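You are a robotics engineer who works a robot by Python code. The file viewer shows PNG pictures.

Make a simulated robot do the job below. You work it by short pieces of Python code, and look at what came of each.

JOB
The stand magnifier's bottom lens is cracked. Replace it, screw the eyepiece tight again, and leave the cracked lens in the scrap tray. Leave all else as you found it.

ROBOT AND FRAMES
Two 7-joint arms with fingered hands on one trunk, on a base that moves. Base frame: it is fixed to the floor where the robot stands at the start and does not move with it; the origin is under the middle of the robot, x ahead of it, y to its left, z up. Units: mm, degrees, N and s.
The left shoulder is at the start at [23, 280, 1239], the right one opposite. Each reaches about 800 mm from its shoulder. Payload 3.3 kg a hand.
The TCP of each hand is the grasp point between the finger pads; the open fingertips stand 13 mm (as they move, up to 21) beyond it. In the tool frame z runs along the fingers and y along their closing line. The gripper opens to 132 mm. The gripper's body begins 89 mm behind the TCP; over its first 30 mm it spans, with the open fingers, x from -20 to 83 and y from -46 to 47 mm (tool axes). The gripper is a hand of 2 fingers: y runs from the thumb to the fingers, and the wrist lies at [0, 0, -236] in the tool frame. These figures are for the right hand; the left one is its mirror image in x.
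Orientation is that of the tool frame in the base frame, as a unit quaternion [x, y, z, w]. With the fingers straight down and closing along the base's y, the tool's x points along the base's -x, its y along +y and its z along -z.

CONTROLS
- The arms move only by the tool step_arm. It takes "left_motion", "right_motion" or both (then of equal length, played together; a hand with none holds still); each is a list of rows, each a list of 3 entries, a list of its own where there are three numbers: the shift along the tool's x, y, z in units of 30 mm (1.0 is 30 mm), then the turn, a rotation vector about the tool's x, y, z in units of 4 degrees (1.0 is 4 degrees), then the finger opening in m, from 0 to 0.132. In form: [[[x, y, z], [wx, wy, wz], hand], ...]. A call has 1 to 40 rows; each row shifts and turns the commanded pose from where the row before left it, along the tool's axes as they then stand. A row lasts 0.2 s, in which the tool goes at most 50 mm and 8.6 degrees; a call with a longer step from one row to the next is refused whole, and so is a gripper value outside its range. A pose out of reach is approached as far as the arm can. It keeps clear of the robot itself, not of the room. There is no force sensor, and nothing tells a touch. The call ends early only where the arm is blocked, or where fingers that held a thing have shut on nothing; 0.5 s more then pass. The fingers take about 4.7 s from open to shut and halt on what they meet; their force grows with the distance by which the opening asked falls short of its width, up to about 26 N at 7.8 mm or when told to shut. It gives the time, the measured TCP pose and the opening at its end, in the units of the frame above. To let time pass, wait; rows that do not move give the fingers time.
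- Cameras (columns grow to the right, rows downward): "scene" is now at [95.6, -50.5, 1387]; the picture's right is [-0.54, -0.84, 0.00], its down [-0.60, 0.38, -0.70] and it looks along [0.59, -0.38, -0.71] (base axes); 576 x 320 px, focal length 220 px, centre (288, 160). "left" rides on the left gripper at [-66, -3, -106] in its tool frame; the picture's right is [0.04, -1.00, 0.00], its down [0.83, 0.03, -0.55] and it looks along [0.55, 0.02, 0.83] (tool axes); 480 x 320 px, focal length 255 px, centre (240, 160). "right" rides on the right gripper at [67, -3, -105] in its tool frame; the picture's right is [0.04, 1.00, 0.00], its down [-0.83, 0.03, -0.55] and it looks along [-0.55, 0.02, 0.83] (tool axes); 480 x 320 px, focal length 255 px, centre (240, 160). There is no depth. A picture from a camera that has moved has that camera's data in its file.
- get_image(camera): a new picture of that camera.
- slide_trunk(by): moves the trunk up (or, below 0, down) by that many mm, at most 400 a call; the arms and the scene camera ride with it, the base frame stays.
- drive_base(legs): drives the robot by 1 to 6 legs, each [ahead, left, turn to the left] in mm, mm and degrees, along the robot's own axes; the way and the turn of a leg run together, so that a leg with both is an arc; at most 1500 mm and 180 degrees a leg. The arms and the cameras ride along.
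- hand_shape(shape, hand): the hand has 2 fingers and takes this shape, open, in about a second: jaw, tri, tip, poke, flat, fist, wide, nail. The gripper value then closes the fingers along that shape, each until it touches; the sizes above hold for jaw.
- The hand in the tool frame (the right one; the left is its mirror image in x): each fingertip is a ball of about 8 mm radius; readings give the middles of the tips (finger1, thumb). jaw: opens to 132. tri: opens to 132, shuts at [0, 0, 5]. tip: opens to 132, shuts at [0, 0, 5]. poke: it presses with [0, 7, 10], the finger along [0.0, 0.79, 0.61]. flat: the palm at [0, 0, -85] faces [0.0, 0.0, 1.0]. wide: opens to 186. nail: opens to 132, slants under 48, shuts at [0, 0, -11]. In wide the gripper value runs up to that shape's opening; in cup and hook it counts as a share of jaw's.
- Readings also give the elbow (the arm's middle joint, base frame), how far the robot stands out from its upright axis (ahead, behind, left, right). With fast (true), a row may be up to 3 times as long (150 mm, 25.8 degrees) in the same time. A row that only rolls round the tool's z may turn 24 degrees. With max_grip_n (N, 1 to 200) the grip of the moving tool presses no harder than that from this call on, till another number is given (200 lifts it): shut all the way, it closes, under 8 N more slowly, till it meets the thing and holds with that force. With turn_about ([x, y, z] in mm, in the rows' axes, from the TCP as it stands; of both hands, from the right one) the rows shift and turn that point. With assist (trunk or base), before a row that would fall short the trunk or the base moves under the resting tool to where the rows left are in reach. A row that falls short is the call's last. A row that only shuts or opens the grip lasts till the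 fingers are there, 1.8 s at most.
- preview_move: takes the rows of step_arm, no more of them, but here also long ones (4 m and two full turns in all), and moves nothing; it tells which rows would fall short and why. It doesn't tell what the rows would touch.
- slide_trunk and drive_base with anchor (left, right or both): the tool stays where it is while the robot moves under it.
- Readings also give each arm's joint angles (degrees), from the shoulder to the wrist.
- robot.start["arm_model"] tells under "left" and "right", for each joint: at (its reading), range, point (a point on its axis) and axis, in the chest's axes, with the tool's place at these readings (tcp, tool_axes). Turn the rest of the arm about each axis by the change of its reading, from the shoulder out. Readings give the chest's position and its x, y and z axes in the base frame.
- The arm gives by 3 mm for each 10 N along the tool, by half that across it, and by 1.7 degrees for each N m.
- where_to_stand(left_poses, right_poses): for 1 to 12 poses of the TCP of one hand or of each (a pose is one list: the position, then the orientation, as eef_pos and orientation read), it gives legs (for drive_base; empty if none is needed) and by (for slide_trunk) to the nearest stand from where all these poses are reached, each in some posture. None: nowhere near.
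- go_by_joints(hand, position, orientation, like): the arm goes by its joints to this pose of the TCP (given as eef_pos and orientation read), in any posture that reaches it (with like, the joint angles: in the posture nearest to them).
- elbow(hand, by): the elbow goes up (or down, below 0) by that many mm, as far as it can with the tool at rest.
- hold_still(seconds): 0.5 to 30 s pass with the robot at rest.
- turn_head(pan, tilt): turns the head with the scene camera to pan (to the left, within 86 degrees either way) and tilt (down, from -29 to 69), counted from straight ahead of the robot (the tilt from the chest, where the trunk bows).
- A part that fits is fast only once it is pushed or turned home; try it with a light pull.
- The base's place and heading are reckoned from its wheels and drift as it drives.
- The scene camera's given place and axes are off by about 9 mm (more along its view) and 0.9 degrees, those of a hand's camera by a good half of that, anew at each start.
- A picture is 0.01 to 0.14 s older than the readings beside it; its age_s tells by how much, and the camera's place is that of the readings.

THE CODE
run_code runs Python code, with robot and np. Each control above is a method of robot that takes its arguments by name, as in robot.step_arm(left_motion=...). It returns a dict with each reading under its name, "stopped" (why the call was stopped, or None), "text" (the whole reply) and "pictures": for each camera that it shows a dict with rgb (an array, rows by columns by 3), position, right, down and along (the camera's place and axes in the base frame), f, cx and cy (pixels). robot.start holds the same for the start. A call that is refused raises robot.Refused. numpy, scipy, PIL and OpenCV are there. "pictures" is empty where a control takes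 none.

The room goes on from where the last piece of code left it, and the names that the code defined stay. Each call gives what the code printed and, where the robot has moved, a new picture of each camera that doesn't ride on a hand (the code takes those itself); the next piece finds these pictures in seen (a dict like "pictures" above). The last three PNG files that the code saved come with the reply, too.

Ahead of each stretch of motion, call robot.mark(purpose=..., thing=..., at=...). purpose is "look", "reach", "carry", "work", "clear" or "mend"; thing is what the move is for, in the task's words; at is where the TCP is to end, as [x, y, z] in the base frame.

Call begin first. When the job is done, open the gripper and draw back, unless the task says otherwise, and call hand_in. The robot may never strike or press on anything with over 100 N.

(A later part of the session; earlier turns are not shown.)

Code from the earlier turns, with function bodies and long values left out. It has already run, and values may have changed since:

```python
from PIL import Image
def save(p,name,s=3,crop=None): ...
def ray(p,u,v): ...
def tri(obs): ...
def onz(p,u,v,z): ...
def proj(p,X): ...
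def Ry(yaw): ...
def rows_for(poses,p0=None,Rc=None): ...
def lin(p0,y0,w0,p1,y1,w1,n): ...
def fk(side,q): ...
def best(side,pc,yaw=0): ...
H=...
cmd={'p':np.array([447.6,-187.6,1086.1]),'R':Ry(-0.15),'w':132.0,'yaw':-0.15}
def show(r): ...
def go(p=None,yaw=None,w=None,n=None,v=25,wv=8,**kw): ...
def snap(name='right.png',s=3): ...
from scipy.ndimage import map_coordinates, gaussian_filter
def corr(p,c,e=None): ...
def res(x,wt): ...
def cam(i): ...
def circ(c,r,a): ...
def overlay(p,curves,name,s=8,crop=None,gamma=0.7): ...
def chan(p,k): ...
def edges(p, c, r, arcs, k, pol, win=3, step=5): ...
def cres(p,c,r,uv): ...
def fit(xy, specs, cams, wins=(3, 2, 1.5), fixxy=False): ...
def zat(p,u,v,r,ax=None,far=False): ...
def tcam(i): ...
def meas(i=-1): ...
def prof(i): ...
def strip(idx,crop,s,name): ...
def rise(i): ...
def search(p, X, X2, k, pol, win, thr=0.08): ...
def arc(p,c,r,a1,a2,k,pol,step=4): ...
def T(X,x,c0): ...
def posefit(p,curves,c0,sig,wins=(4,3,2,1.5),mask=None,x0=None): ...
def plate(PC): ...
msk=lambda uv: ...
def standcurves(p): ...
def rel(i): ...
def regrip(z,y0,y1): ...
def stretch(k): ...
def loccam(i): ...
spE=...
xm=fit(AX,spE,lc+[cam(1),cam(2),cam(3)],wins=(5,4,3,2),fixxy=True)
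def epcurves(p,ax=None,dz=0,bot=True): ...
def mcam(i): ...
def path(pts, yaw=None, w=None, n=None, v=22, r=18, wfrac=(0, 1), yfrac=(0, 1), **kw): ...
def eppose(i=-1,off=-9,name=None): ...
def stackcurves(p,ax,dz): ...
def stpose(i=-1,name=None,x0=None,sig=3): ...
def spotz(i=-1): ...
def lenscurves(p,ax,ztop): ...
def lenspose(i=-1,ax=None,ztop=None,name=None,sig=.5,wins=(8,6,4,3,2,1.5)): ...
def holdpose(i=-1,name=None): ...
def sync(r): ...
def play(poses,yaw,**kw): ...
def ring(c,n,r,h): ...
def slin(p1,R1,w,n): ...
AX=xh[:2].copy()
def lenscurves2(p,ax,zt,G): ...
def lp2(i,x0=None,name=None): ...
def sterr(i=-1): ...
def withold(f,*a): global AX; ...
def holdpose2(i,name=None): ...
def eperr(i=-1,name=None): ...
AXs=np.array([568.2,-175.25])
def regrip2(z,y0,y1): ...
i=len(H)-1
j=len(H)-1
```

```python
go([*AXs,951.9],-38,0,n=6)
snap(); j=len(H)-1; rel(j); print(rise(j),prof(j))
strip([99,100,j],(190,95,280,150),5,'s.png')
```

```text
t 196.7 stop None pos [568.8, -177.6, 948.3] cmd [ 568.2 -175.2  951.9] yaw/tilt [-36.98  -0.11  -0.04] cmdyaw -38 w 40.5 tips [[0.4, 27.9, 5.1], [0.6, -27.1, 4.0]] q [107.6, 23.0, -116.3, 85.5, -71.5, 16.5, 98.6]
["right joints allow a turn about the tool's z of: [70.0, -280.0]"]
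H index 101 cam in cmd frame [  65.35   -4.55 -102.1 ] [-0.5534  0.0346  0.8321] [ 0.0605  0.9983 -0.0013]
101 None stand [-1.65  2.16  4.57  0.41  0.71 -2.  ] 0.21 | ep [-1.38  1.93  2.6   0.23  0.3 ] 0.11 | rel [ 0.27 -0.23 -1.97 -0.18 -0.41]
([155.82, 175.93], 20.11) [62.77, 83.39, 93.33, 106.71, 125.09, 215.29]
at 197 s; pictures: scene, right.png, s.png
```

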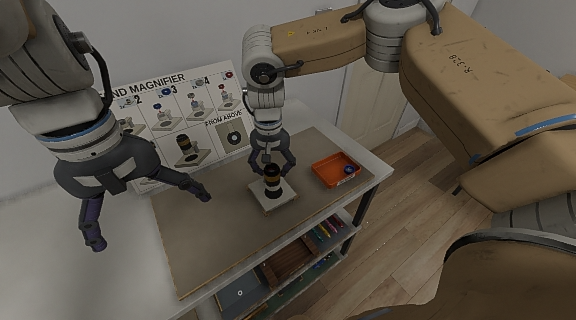

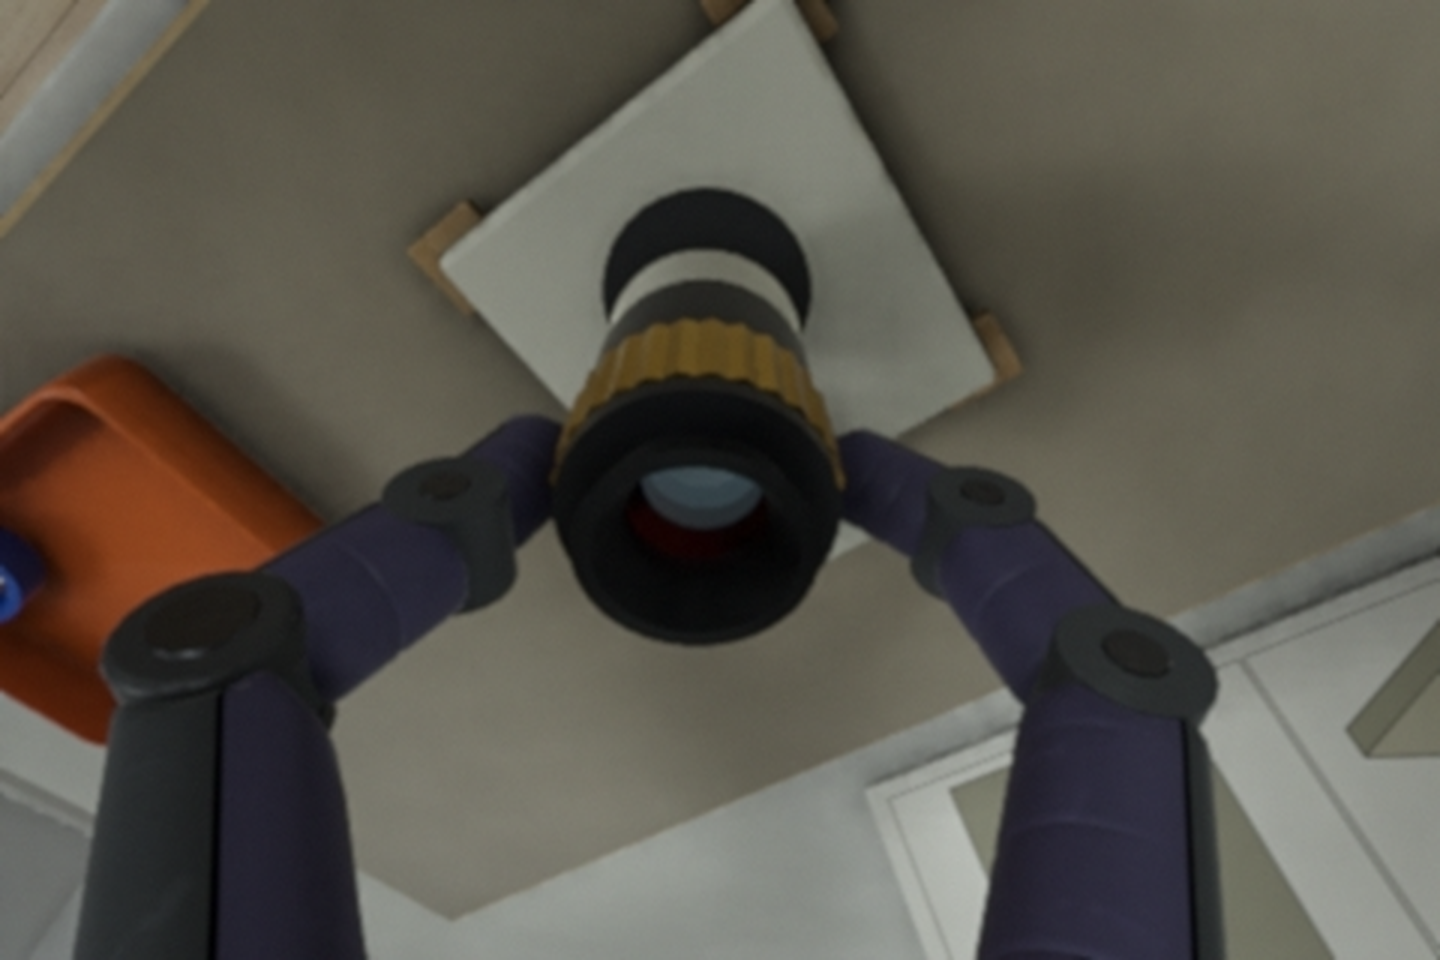

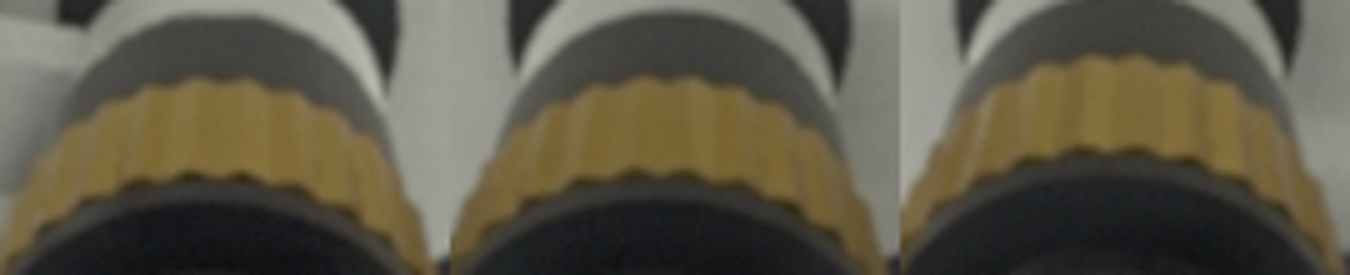

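```python
print(xm,spE)
def unwrap(i):
    p=tcam(i);xs,xe=rel(i);c0=[*AX,940]
    c=np.array(AX)+xe[:2]; a0=np.degrees(np.arctan2(*(p['position'][:2]-c)[::-1]))
    ang=np.arange(-55,55,.25)
    zb=min(xm[2],xm[4]); 
    zs=np.arange(952,928,-.2)
    A,Z=np.meshgrid(np.radians(ang+a0),zs)
    P=np.stack([AX[0]+21.6*np.cos(A),AX[1]+21.6*np.sin(A),Z],-1).reshape(-1,3)
    uv=proj(p,T(P,xe,c0))
    im=np.stack([map_coordinates(p['rgb'][...,k].astype(float),[uv[:,1]-.5,uv[:,0]-.5],order=3) for k in range(3)],-1).reshape(len(zs),len(ang),3)
    y=im[...,0]-im[...,2]; y=np.clip(y/np.percentile(y,75,axis=0),0,1)
    top=y[:len(zs)//2].sum(0); bot=y[len(zs)//2:].sum(0)
    res=[]
    for s in (top,bot):
        s=s-np.polyval(np.polyfit(ang,s,4),ang)
        pers=np.arange(10,24,.1);am=[abs((s*np.hanning(len(s))*np.exp(-2j*np.pi*ang/q)).sum()) for q in pers]
        ph=-np.angle((s*np.hanning(len(s))*np.exp(-2j*np.pi*ang/15)).sum())/2/np.pi*15
        res.append((round(pers[np.argmax(am)],1),round(ph%15,1),round((ph+a0-xs[5])%15,1)))
    print('   ',i,'a0',round(a0,1),res)
    return np.clip(im,0,255)
ims=[withold(unwrap,5),withold(unwrap,6)]+[unwrap(k) for k in (98,99,100,101)]
Image.fromarray((255*(np.vstack(ims)/255)**.7).astype(np.uint8)).resize((880,1440)).save('s.png')
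```

```text
[ 567.79985649 -190.20004711  935.31003976   22.22989933  955.70346917
   21.89107617  969.71193507   17.46695729  960.95853033   21.48643907
  964.22937653   12.31804992] [('goldbot', 935.7, 22.3, [(-50, 50)], 'y', -1, 2, 0.5), ('goldtop', 956.3, 22, [(-60, 60)], 'y', 1, 2, 0.5), ('top', 969, 17.4, [(120, 150), (210, 240)], 'g', 1, 3, 3), ('sh', 960.5, 21.5, [(92, 112), (-112, -92)], 'g', 1, 3, 1), ('ap', 960, 11, [(-45, 45)], 'g', -1, 3, 1)]
5 0 stand [ 0.68  0.38 -0.46  0.1  -0.05 -0.38] 0.11 | ep [ 0.69  0.52 -0.16  0.2  -0.02] 0.2 | rel [0.01 0.14 0.3  0.1  0.03]
    5 a0 79.6 [(11.8, 11.3, 1.2), (13.2, 14.9, 4.8)]
6 0 stand [ 0.36  0.65 -0.48  0.11 -0.02 -0.55] 0.1 | ep [ 0.39  0.79 -0.17  0.21  0.02] 0.2 | rel [0.04 0.14 0.31 0.1  0.03]
    6 a0 79.3 [(14.0, 7.5, 12.3), (13.2, 0.6, 5.5)]
98 None stand [-0.04 -0.06  2.71  0.14 -0.06 -1.05] 0.1 | ep [0.04 0.04 3.16 0.45 0.05] 0.11 | rel [0.08 0.1  0.44 0.32 0.11]
    98 a0 79.2 [(11.9, 7.1, 12.4), (13.1, 3.7, 8.9)]
99 None stand [-0.53  0.99  2.52 -0.39 -0.11 -0.55] 0.1 | ep [-0.48  0.7   2.99 -0.23 -0.12] 0.11 | rel [ 0.06 -0.29  0.47  0.16 -0.01]
    99 a0 -80.6 [(13.9, 1.2, 11.1), (13.2, 8.9, 3.8)]
100 None stand [-0.31  0.68  4.01  0.27  0.   -0.69] 0.12 | ep [0.22 0.73 2.61 0.29 0.39] 0.11 | rel [ 0.53  0.05 -1.4   0.02  0.39]
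    100 a0 169.4 [(11.5, 5.0, 10.1), (13.2, 10.7, 0.7)]
101 None stand [-1.65  2.16  4.57  0.41  0.71 -2.  ] 0.21 | ep [-1.38  1.93  2.6   0.23  0.3 ] 0.11 | rel [ 0.27 -0.23 -1.97 -0.18 -0.41]
    101 a0 141.4 [(23.9, 13.0, 6.4), (13.3, 11.3, 4.7)]
at 197 s; pictures: s.png
```

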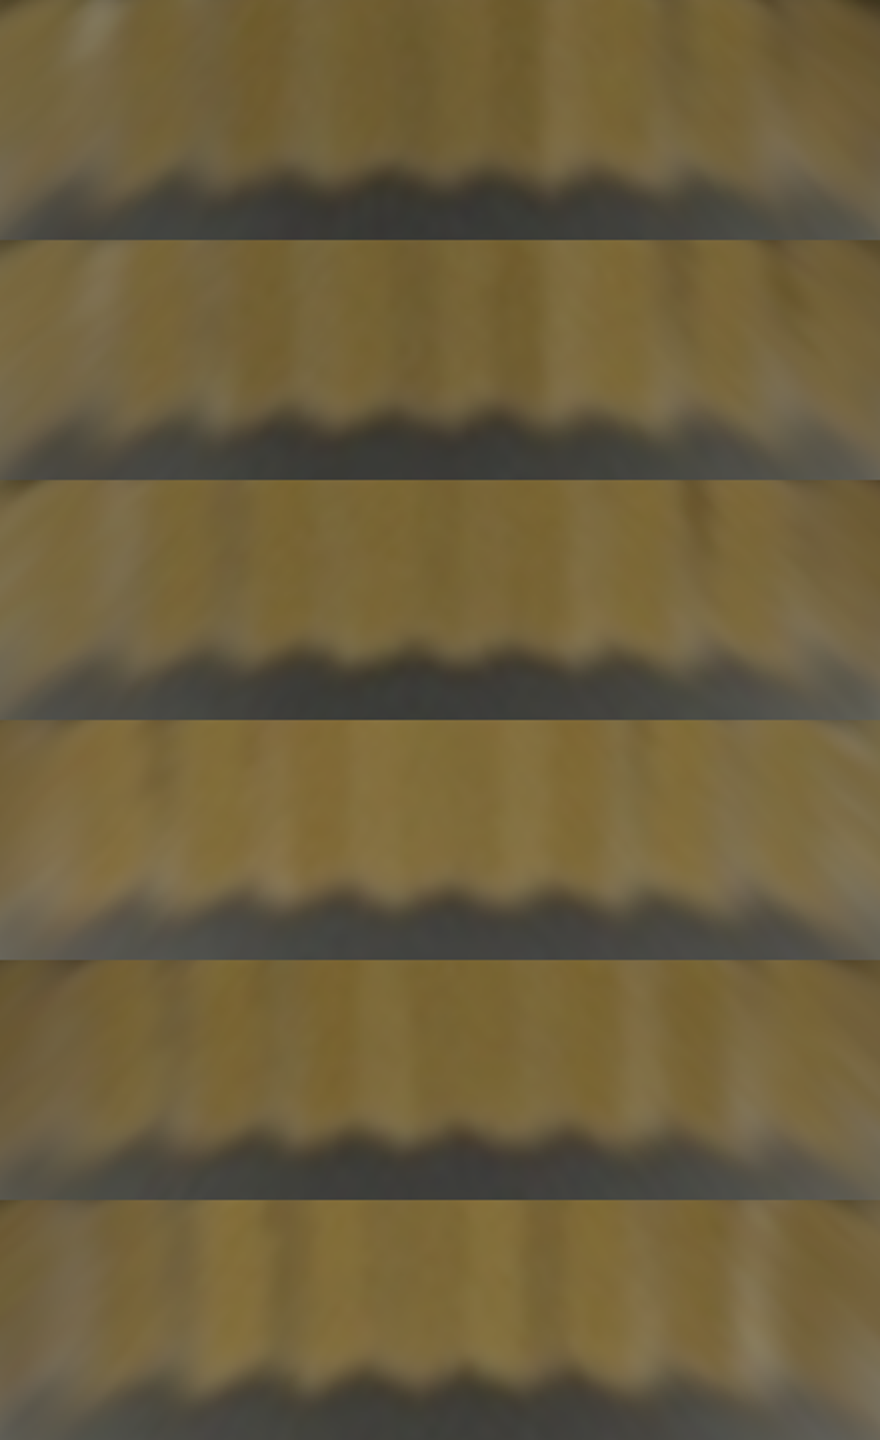

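```python
go([568.4,-175.6,951.6],-43,0,n=3)
snap(); j=len(H)-1; print(rise(j),prof(j))
ims=[unwrap(k) for k in (100,101,j)]
Image.fromarray((255*(np.vstack(ims)/255)**.7).astype(np.uint8)).resize((880,720)).save('s.png')
```

```text
t 197.6 stop None pos [570.6, -177.7, 949.2] cmd [ 568.4 -175.6  951.6] yaw/tilt [-42.2   -0.51   0.05] cmdyaw -43 w 40.5 tips [[0.4, 27.9, 5.1], [0.6, -27.1, 4.0]] q [107.1, 23.4, -115.3, 85.4, -72.2, 15.5, 103.4]
["right joints allow a turn about the tool's z of: [70.0, -290.0]"]
H index 102 cam in cmd frame [  64.16   -3.77 -101.7 ] [-0.5591  0.0352  0.8284] [ 0.0558  0.9984 -0.0048]
([150.97, 172.17], 21.2) [59.67, 79.81, 89.69, 103.34, 121.36, 211.46]
100 None stand [-0.31  0.68  4.01  0.27  0.   -0.69] 0.12 | ep [0.22 0.73 2.61 0.29 0.39] 0.11 | rel [ 0.53  0.05 -1.4   0.02  0.39]
    100 a0 169.4 [(11.5, 5.0, 10.1), (13.2, 10.7, 0.7)]
101 None stand [-1.65  2.16  4.57  0.41  0.71 -2.  ] 0.21 | ep [-1.38  1.93  2.6   0.23  0.3 ] 0.11 | rel [ 0.27 -0.23 -1.97 -0.18 -0.41]
    101 a0 141.4 [(23.9, 13.0, 6.4), (13.3, 11.3, 4.7)]
102 None stand [-2.17  2.97  4.16  0.99  1.63 -1.85] 0.18 | ep [-0.58  1.7   1.14 -2.95 -4.32] 0.31 | rel [ 1.59 -1.27 -3.01 -3.94 -5.94]
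    102 a0 136.7 [(14.5, 9.9, 13.4), (13.5, 2.5, 6.0)]
at 198 s; pictures: scene, right.png, s.png
```

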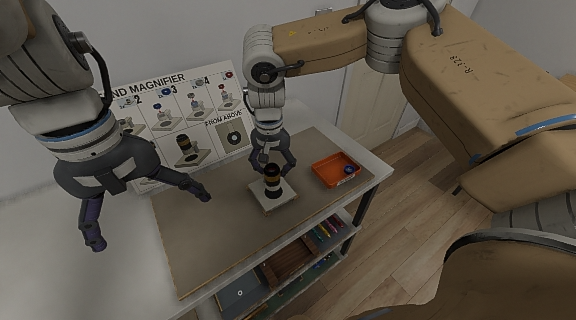

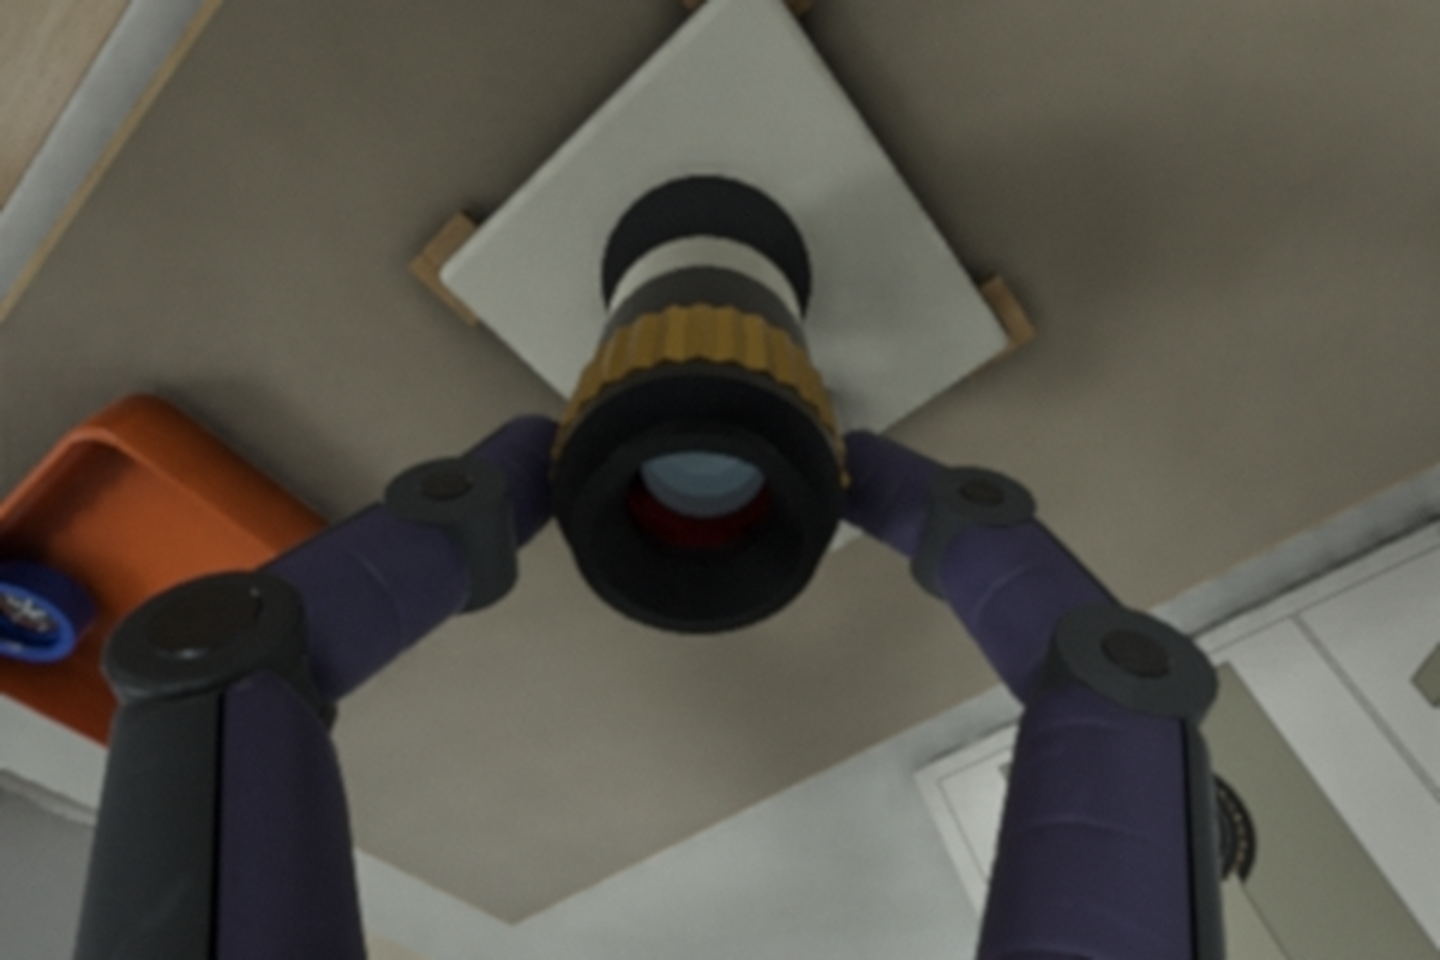

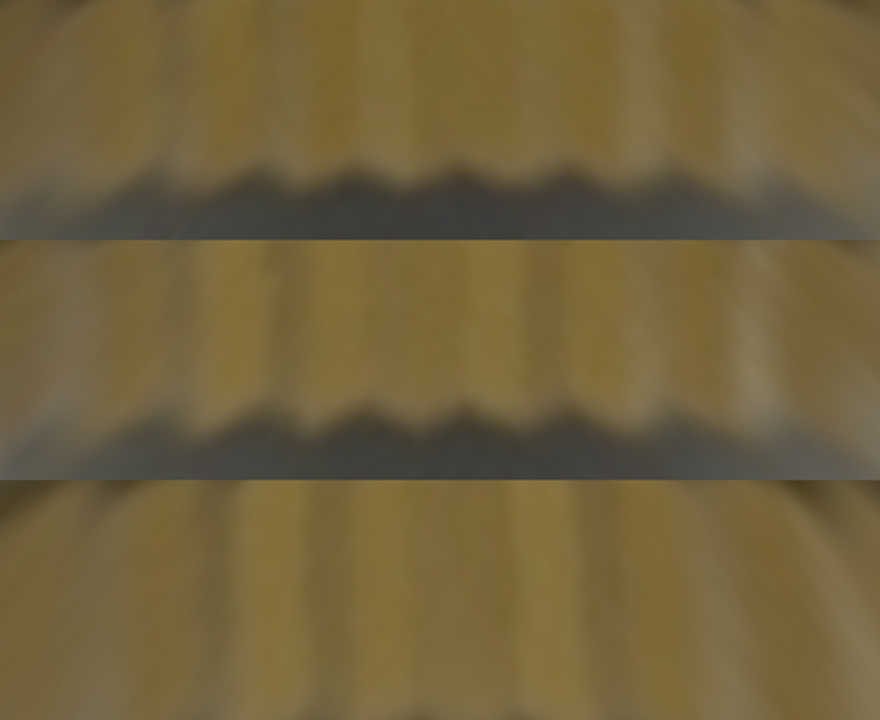

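```python
robot.mark(purpose='clear',thing='eyepiece',at=[540,-185,1090])
p0=cmd['p'].copy()
play([(p0,Ry(-43),44),(p0,Ry(-43),54),(p0,Ry(-43),68)],-43)
snap('a.png'); j=len(H)-1; rel(j); print(rise(j),prof(j))
```

```text
t 199.2 stop None pos [568.6, -176.2, 948.2] cmd [ 568.4 -175.6  951.6] yaw/tilt [-42.92  -0.36  -0.02] cmdyaw -43 w 66.8 tips [[-0.3, 41.3, 4.4], [0.4, -42.3, 3.5]] q [107.0, 23.4, -115.1, 85.4, -72.3, 15.7, 104.2]
["right joints allow a turn about the tool's z of: [70.0, -290.0]"]
H index 103 cam in cmd frame [  66.56   -3.55 -103.2 ] [-0.5543  0.0264  0.8319] [ 0.0412  0.9991 -0.0042]
103 None stand [-0.98  2.05  3.65  0.35  0.94 -0.95] 0.21 | ep [-0.85  1.65  1.78  0.33  0.5 ] 0.1 | rel [ 0.13 -0.4  -1.87 -0.02 -0.44]
([155.65, 175.24], 19.59) [62.61, 83.26, 93.24, 106.65, 125.3, 214.6]
at 199 s; pictures: scene, a.png
```

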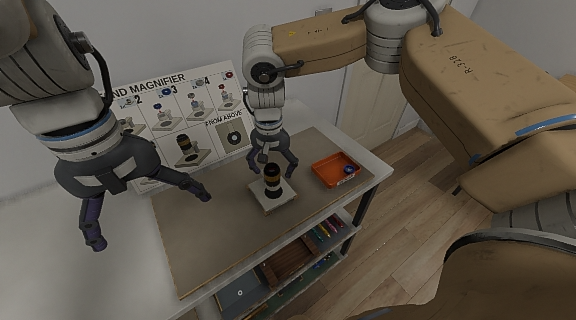

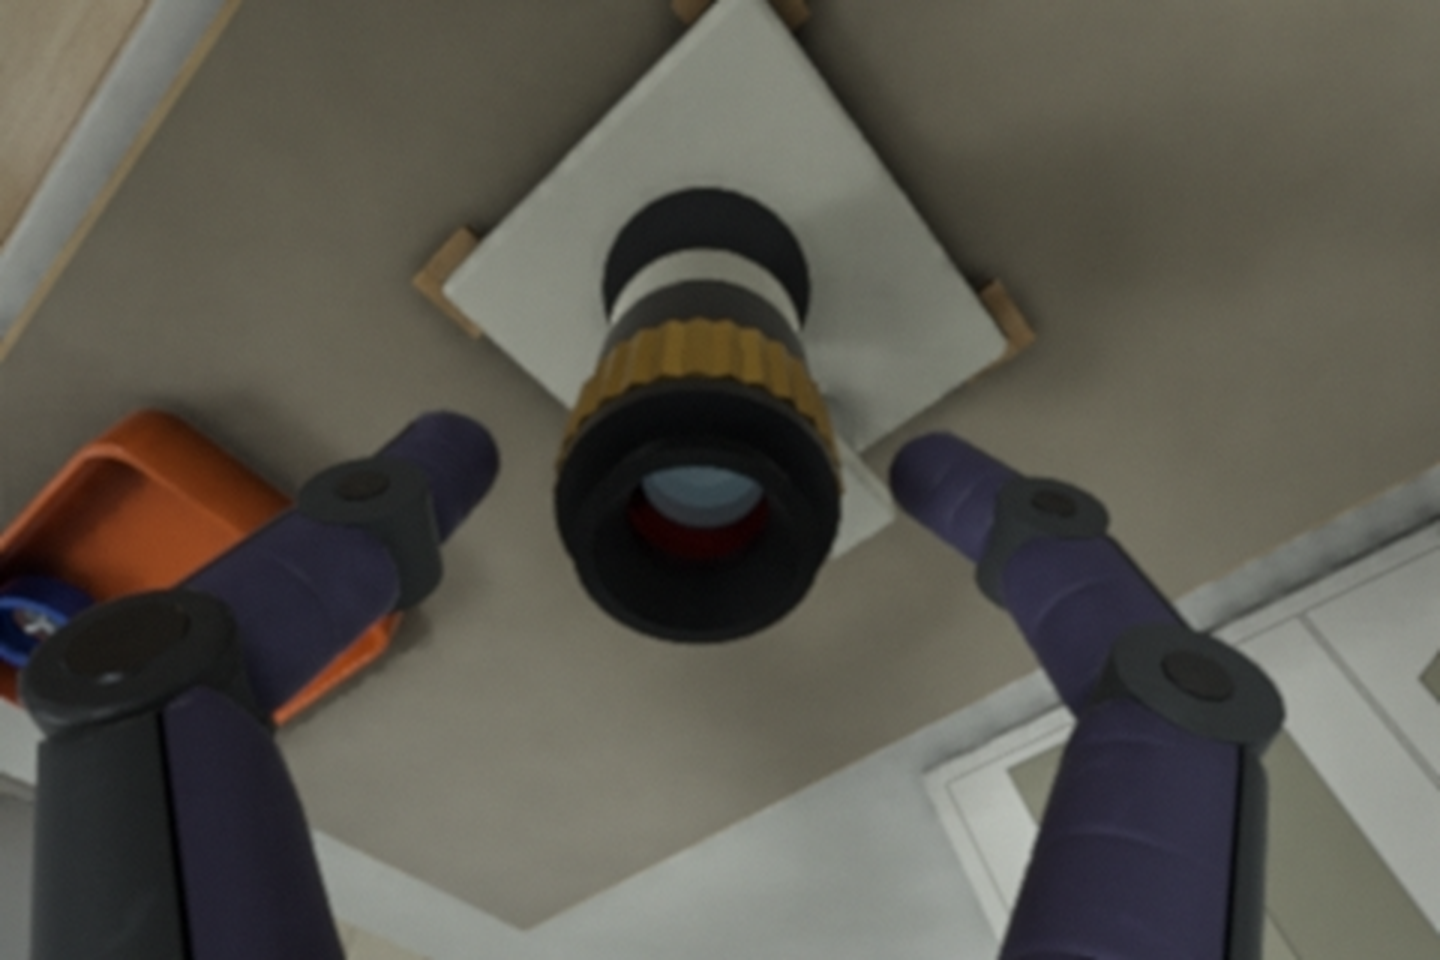

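```python
path([[568.4,-175.6,1020],[540,-185,1090]],yaw=-43,w=90,r=25)
snap('a.png')
s=robot.get_image(camera='scene')['pictures']['scene']
Image.fromarray((255*(s['rgb']/255.)**.7).astype(np.uint8)).crop((130,100,410,310)).resize((1400,1050),Image.BICUBIC).save('s.png')
l=robot.get_image(camera='left')['pictures']['left']; save(l,'l.png',2)
```

```text
t 201.0 stop None pos [539.0, -185.6, 1089.5] cmd [ 540. -185. 1090.] yaw/tilt [-42.92  -0.4    0.09] cmdyaw -43 w 87.4 tips [[-0.3, 51.9, 5.3], [0.2, -52.4, 3.9]] q [132.9, 23.6, -123.2, 94.0, -73.2, 36.2, 107.6]
["right joints allow a turn about the tool's z of: [70.0, -290.0]"]
H index 104 cam in cmd frame [  67.05   -3.32 -103.6 ] [-0.5568  0.03    0.8301] [ 0.0439  0.999  -0.0066]
at 201 s; pictures: scene, a.png, s.png, l.png
```

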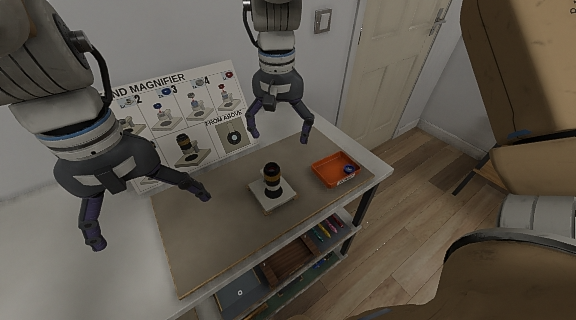

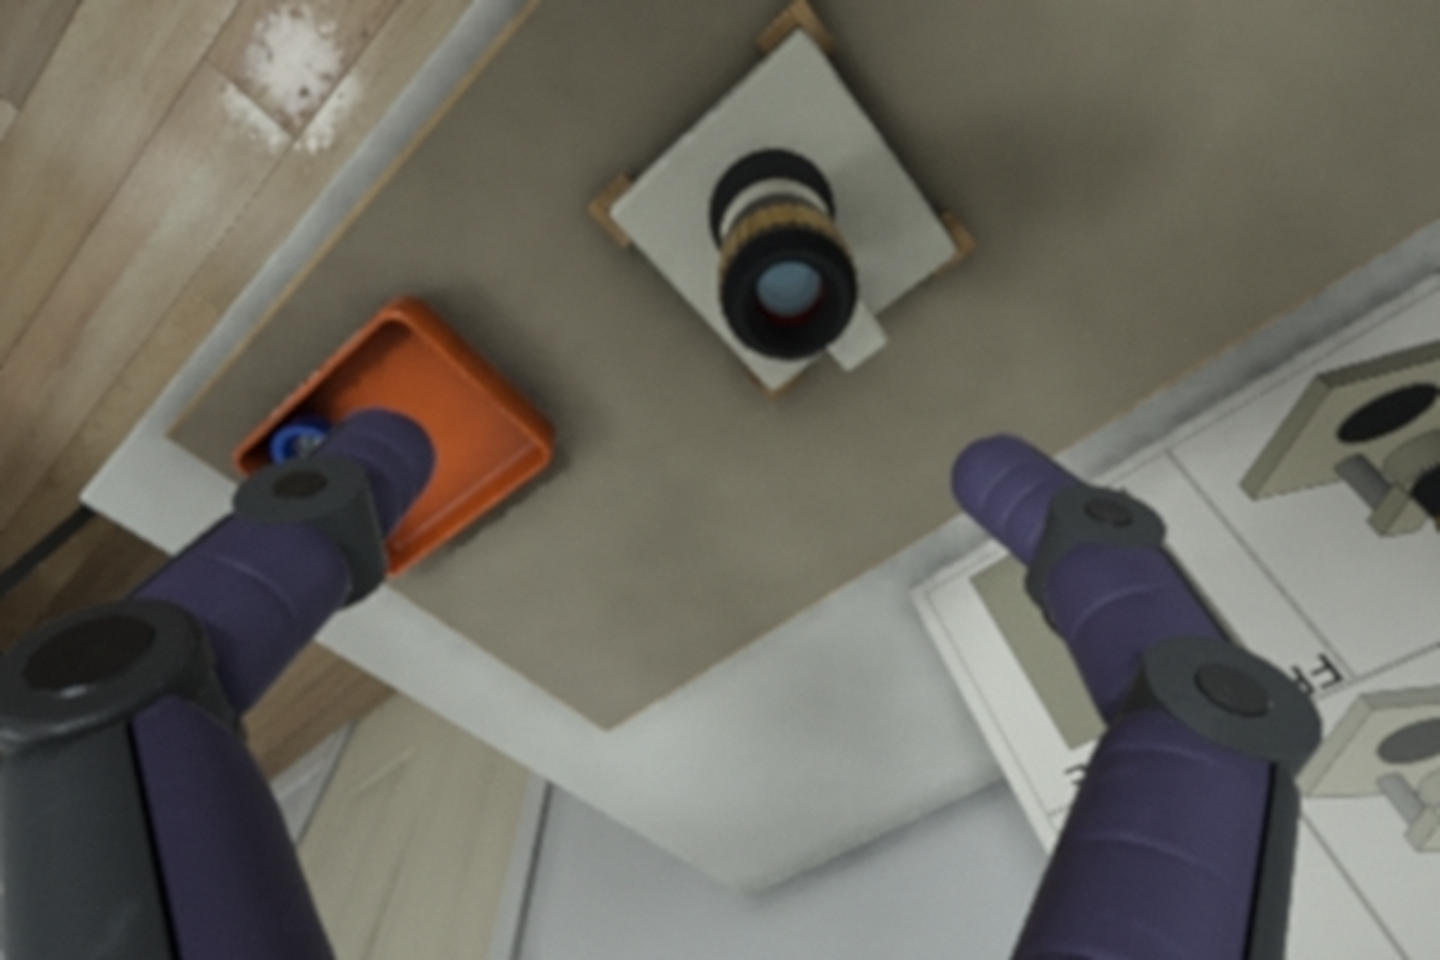

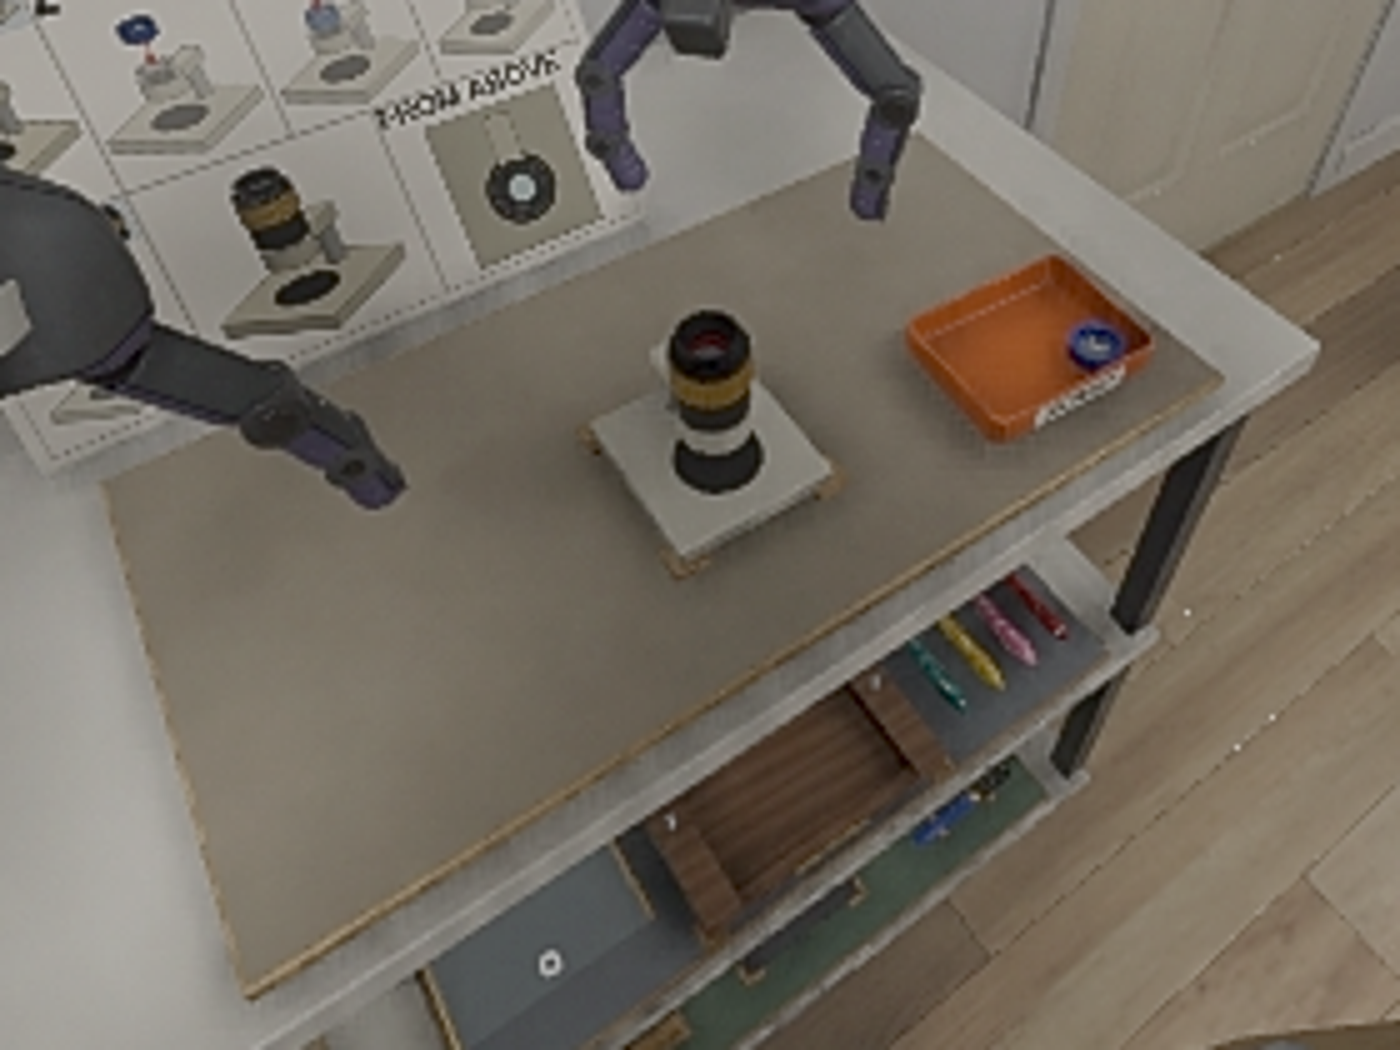

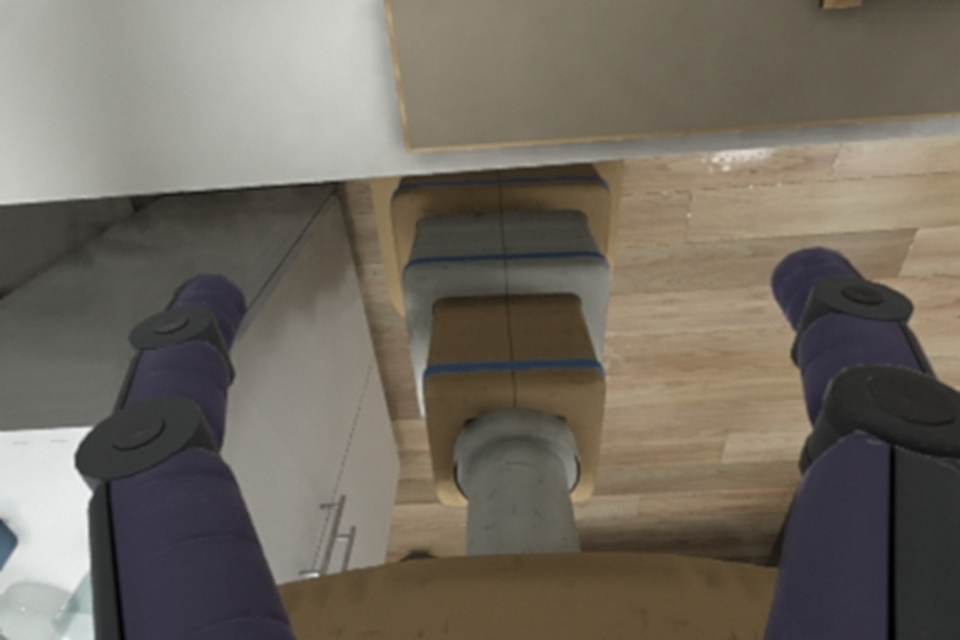

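Request:
hand_in()

```text
Handed in.
```

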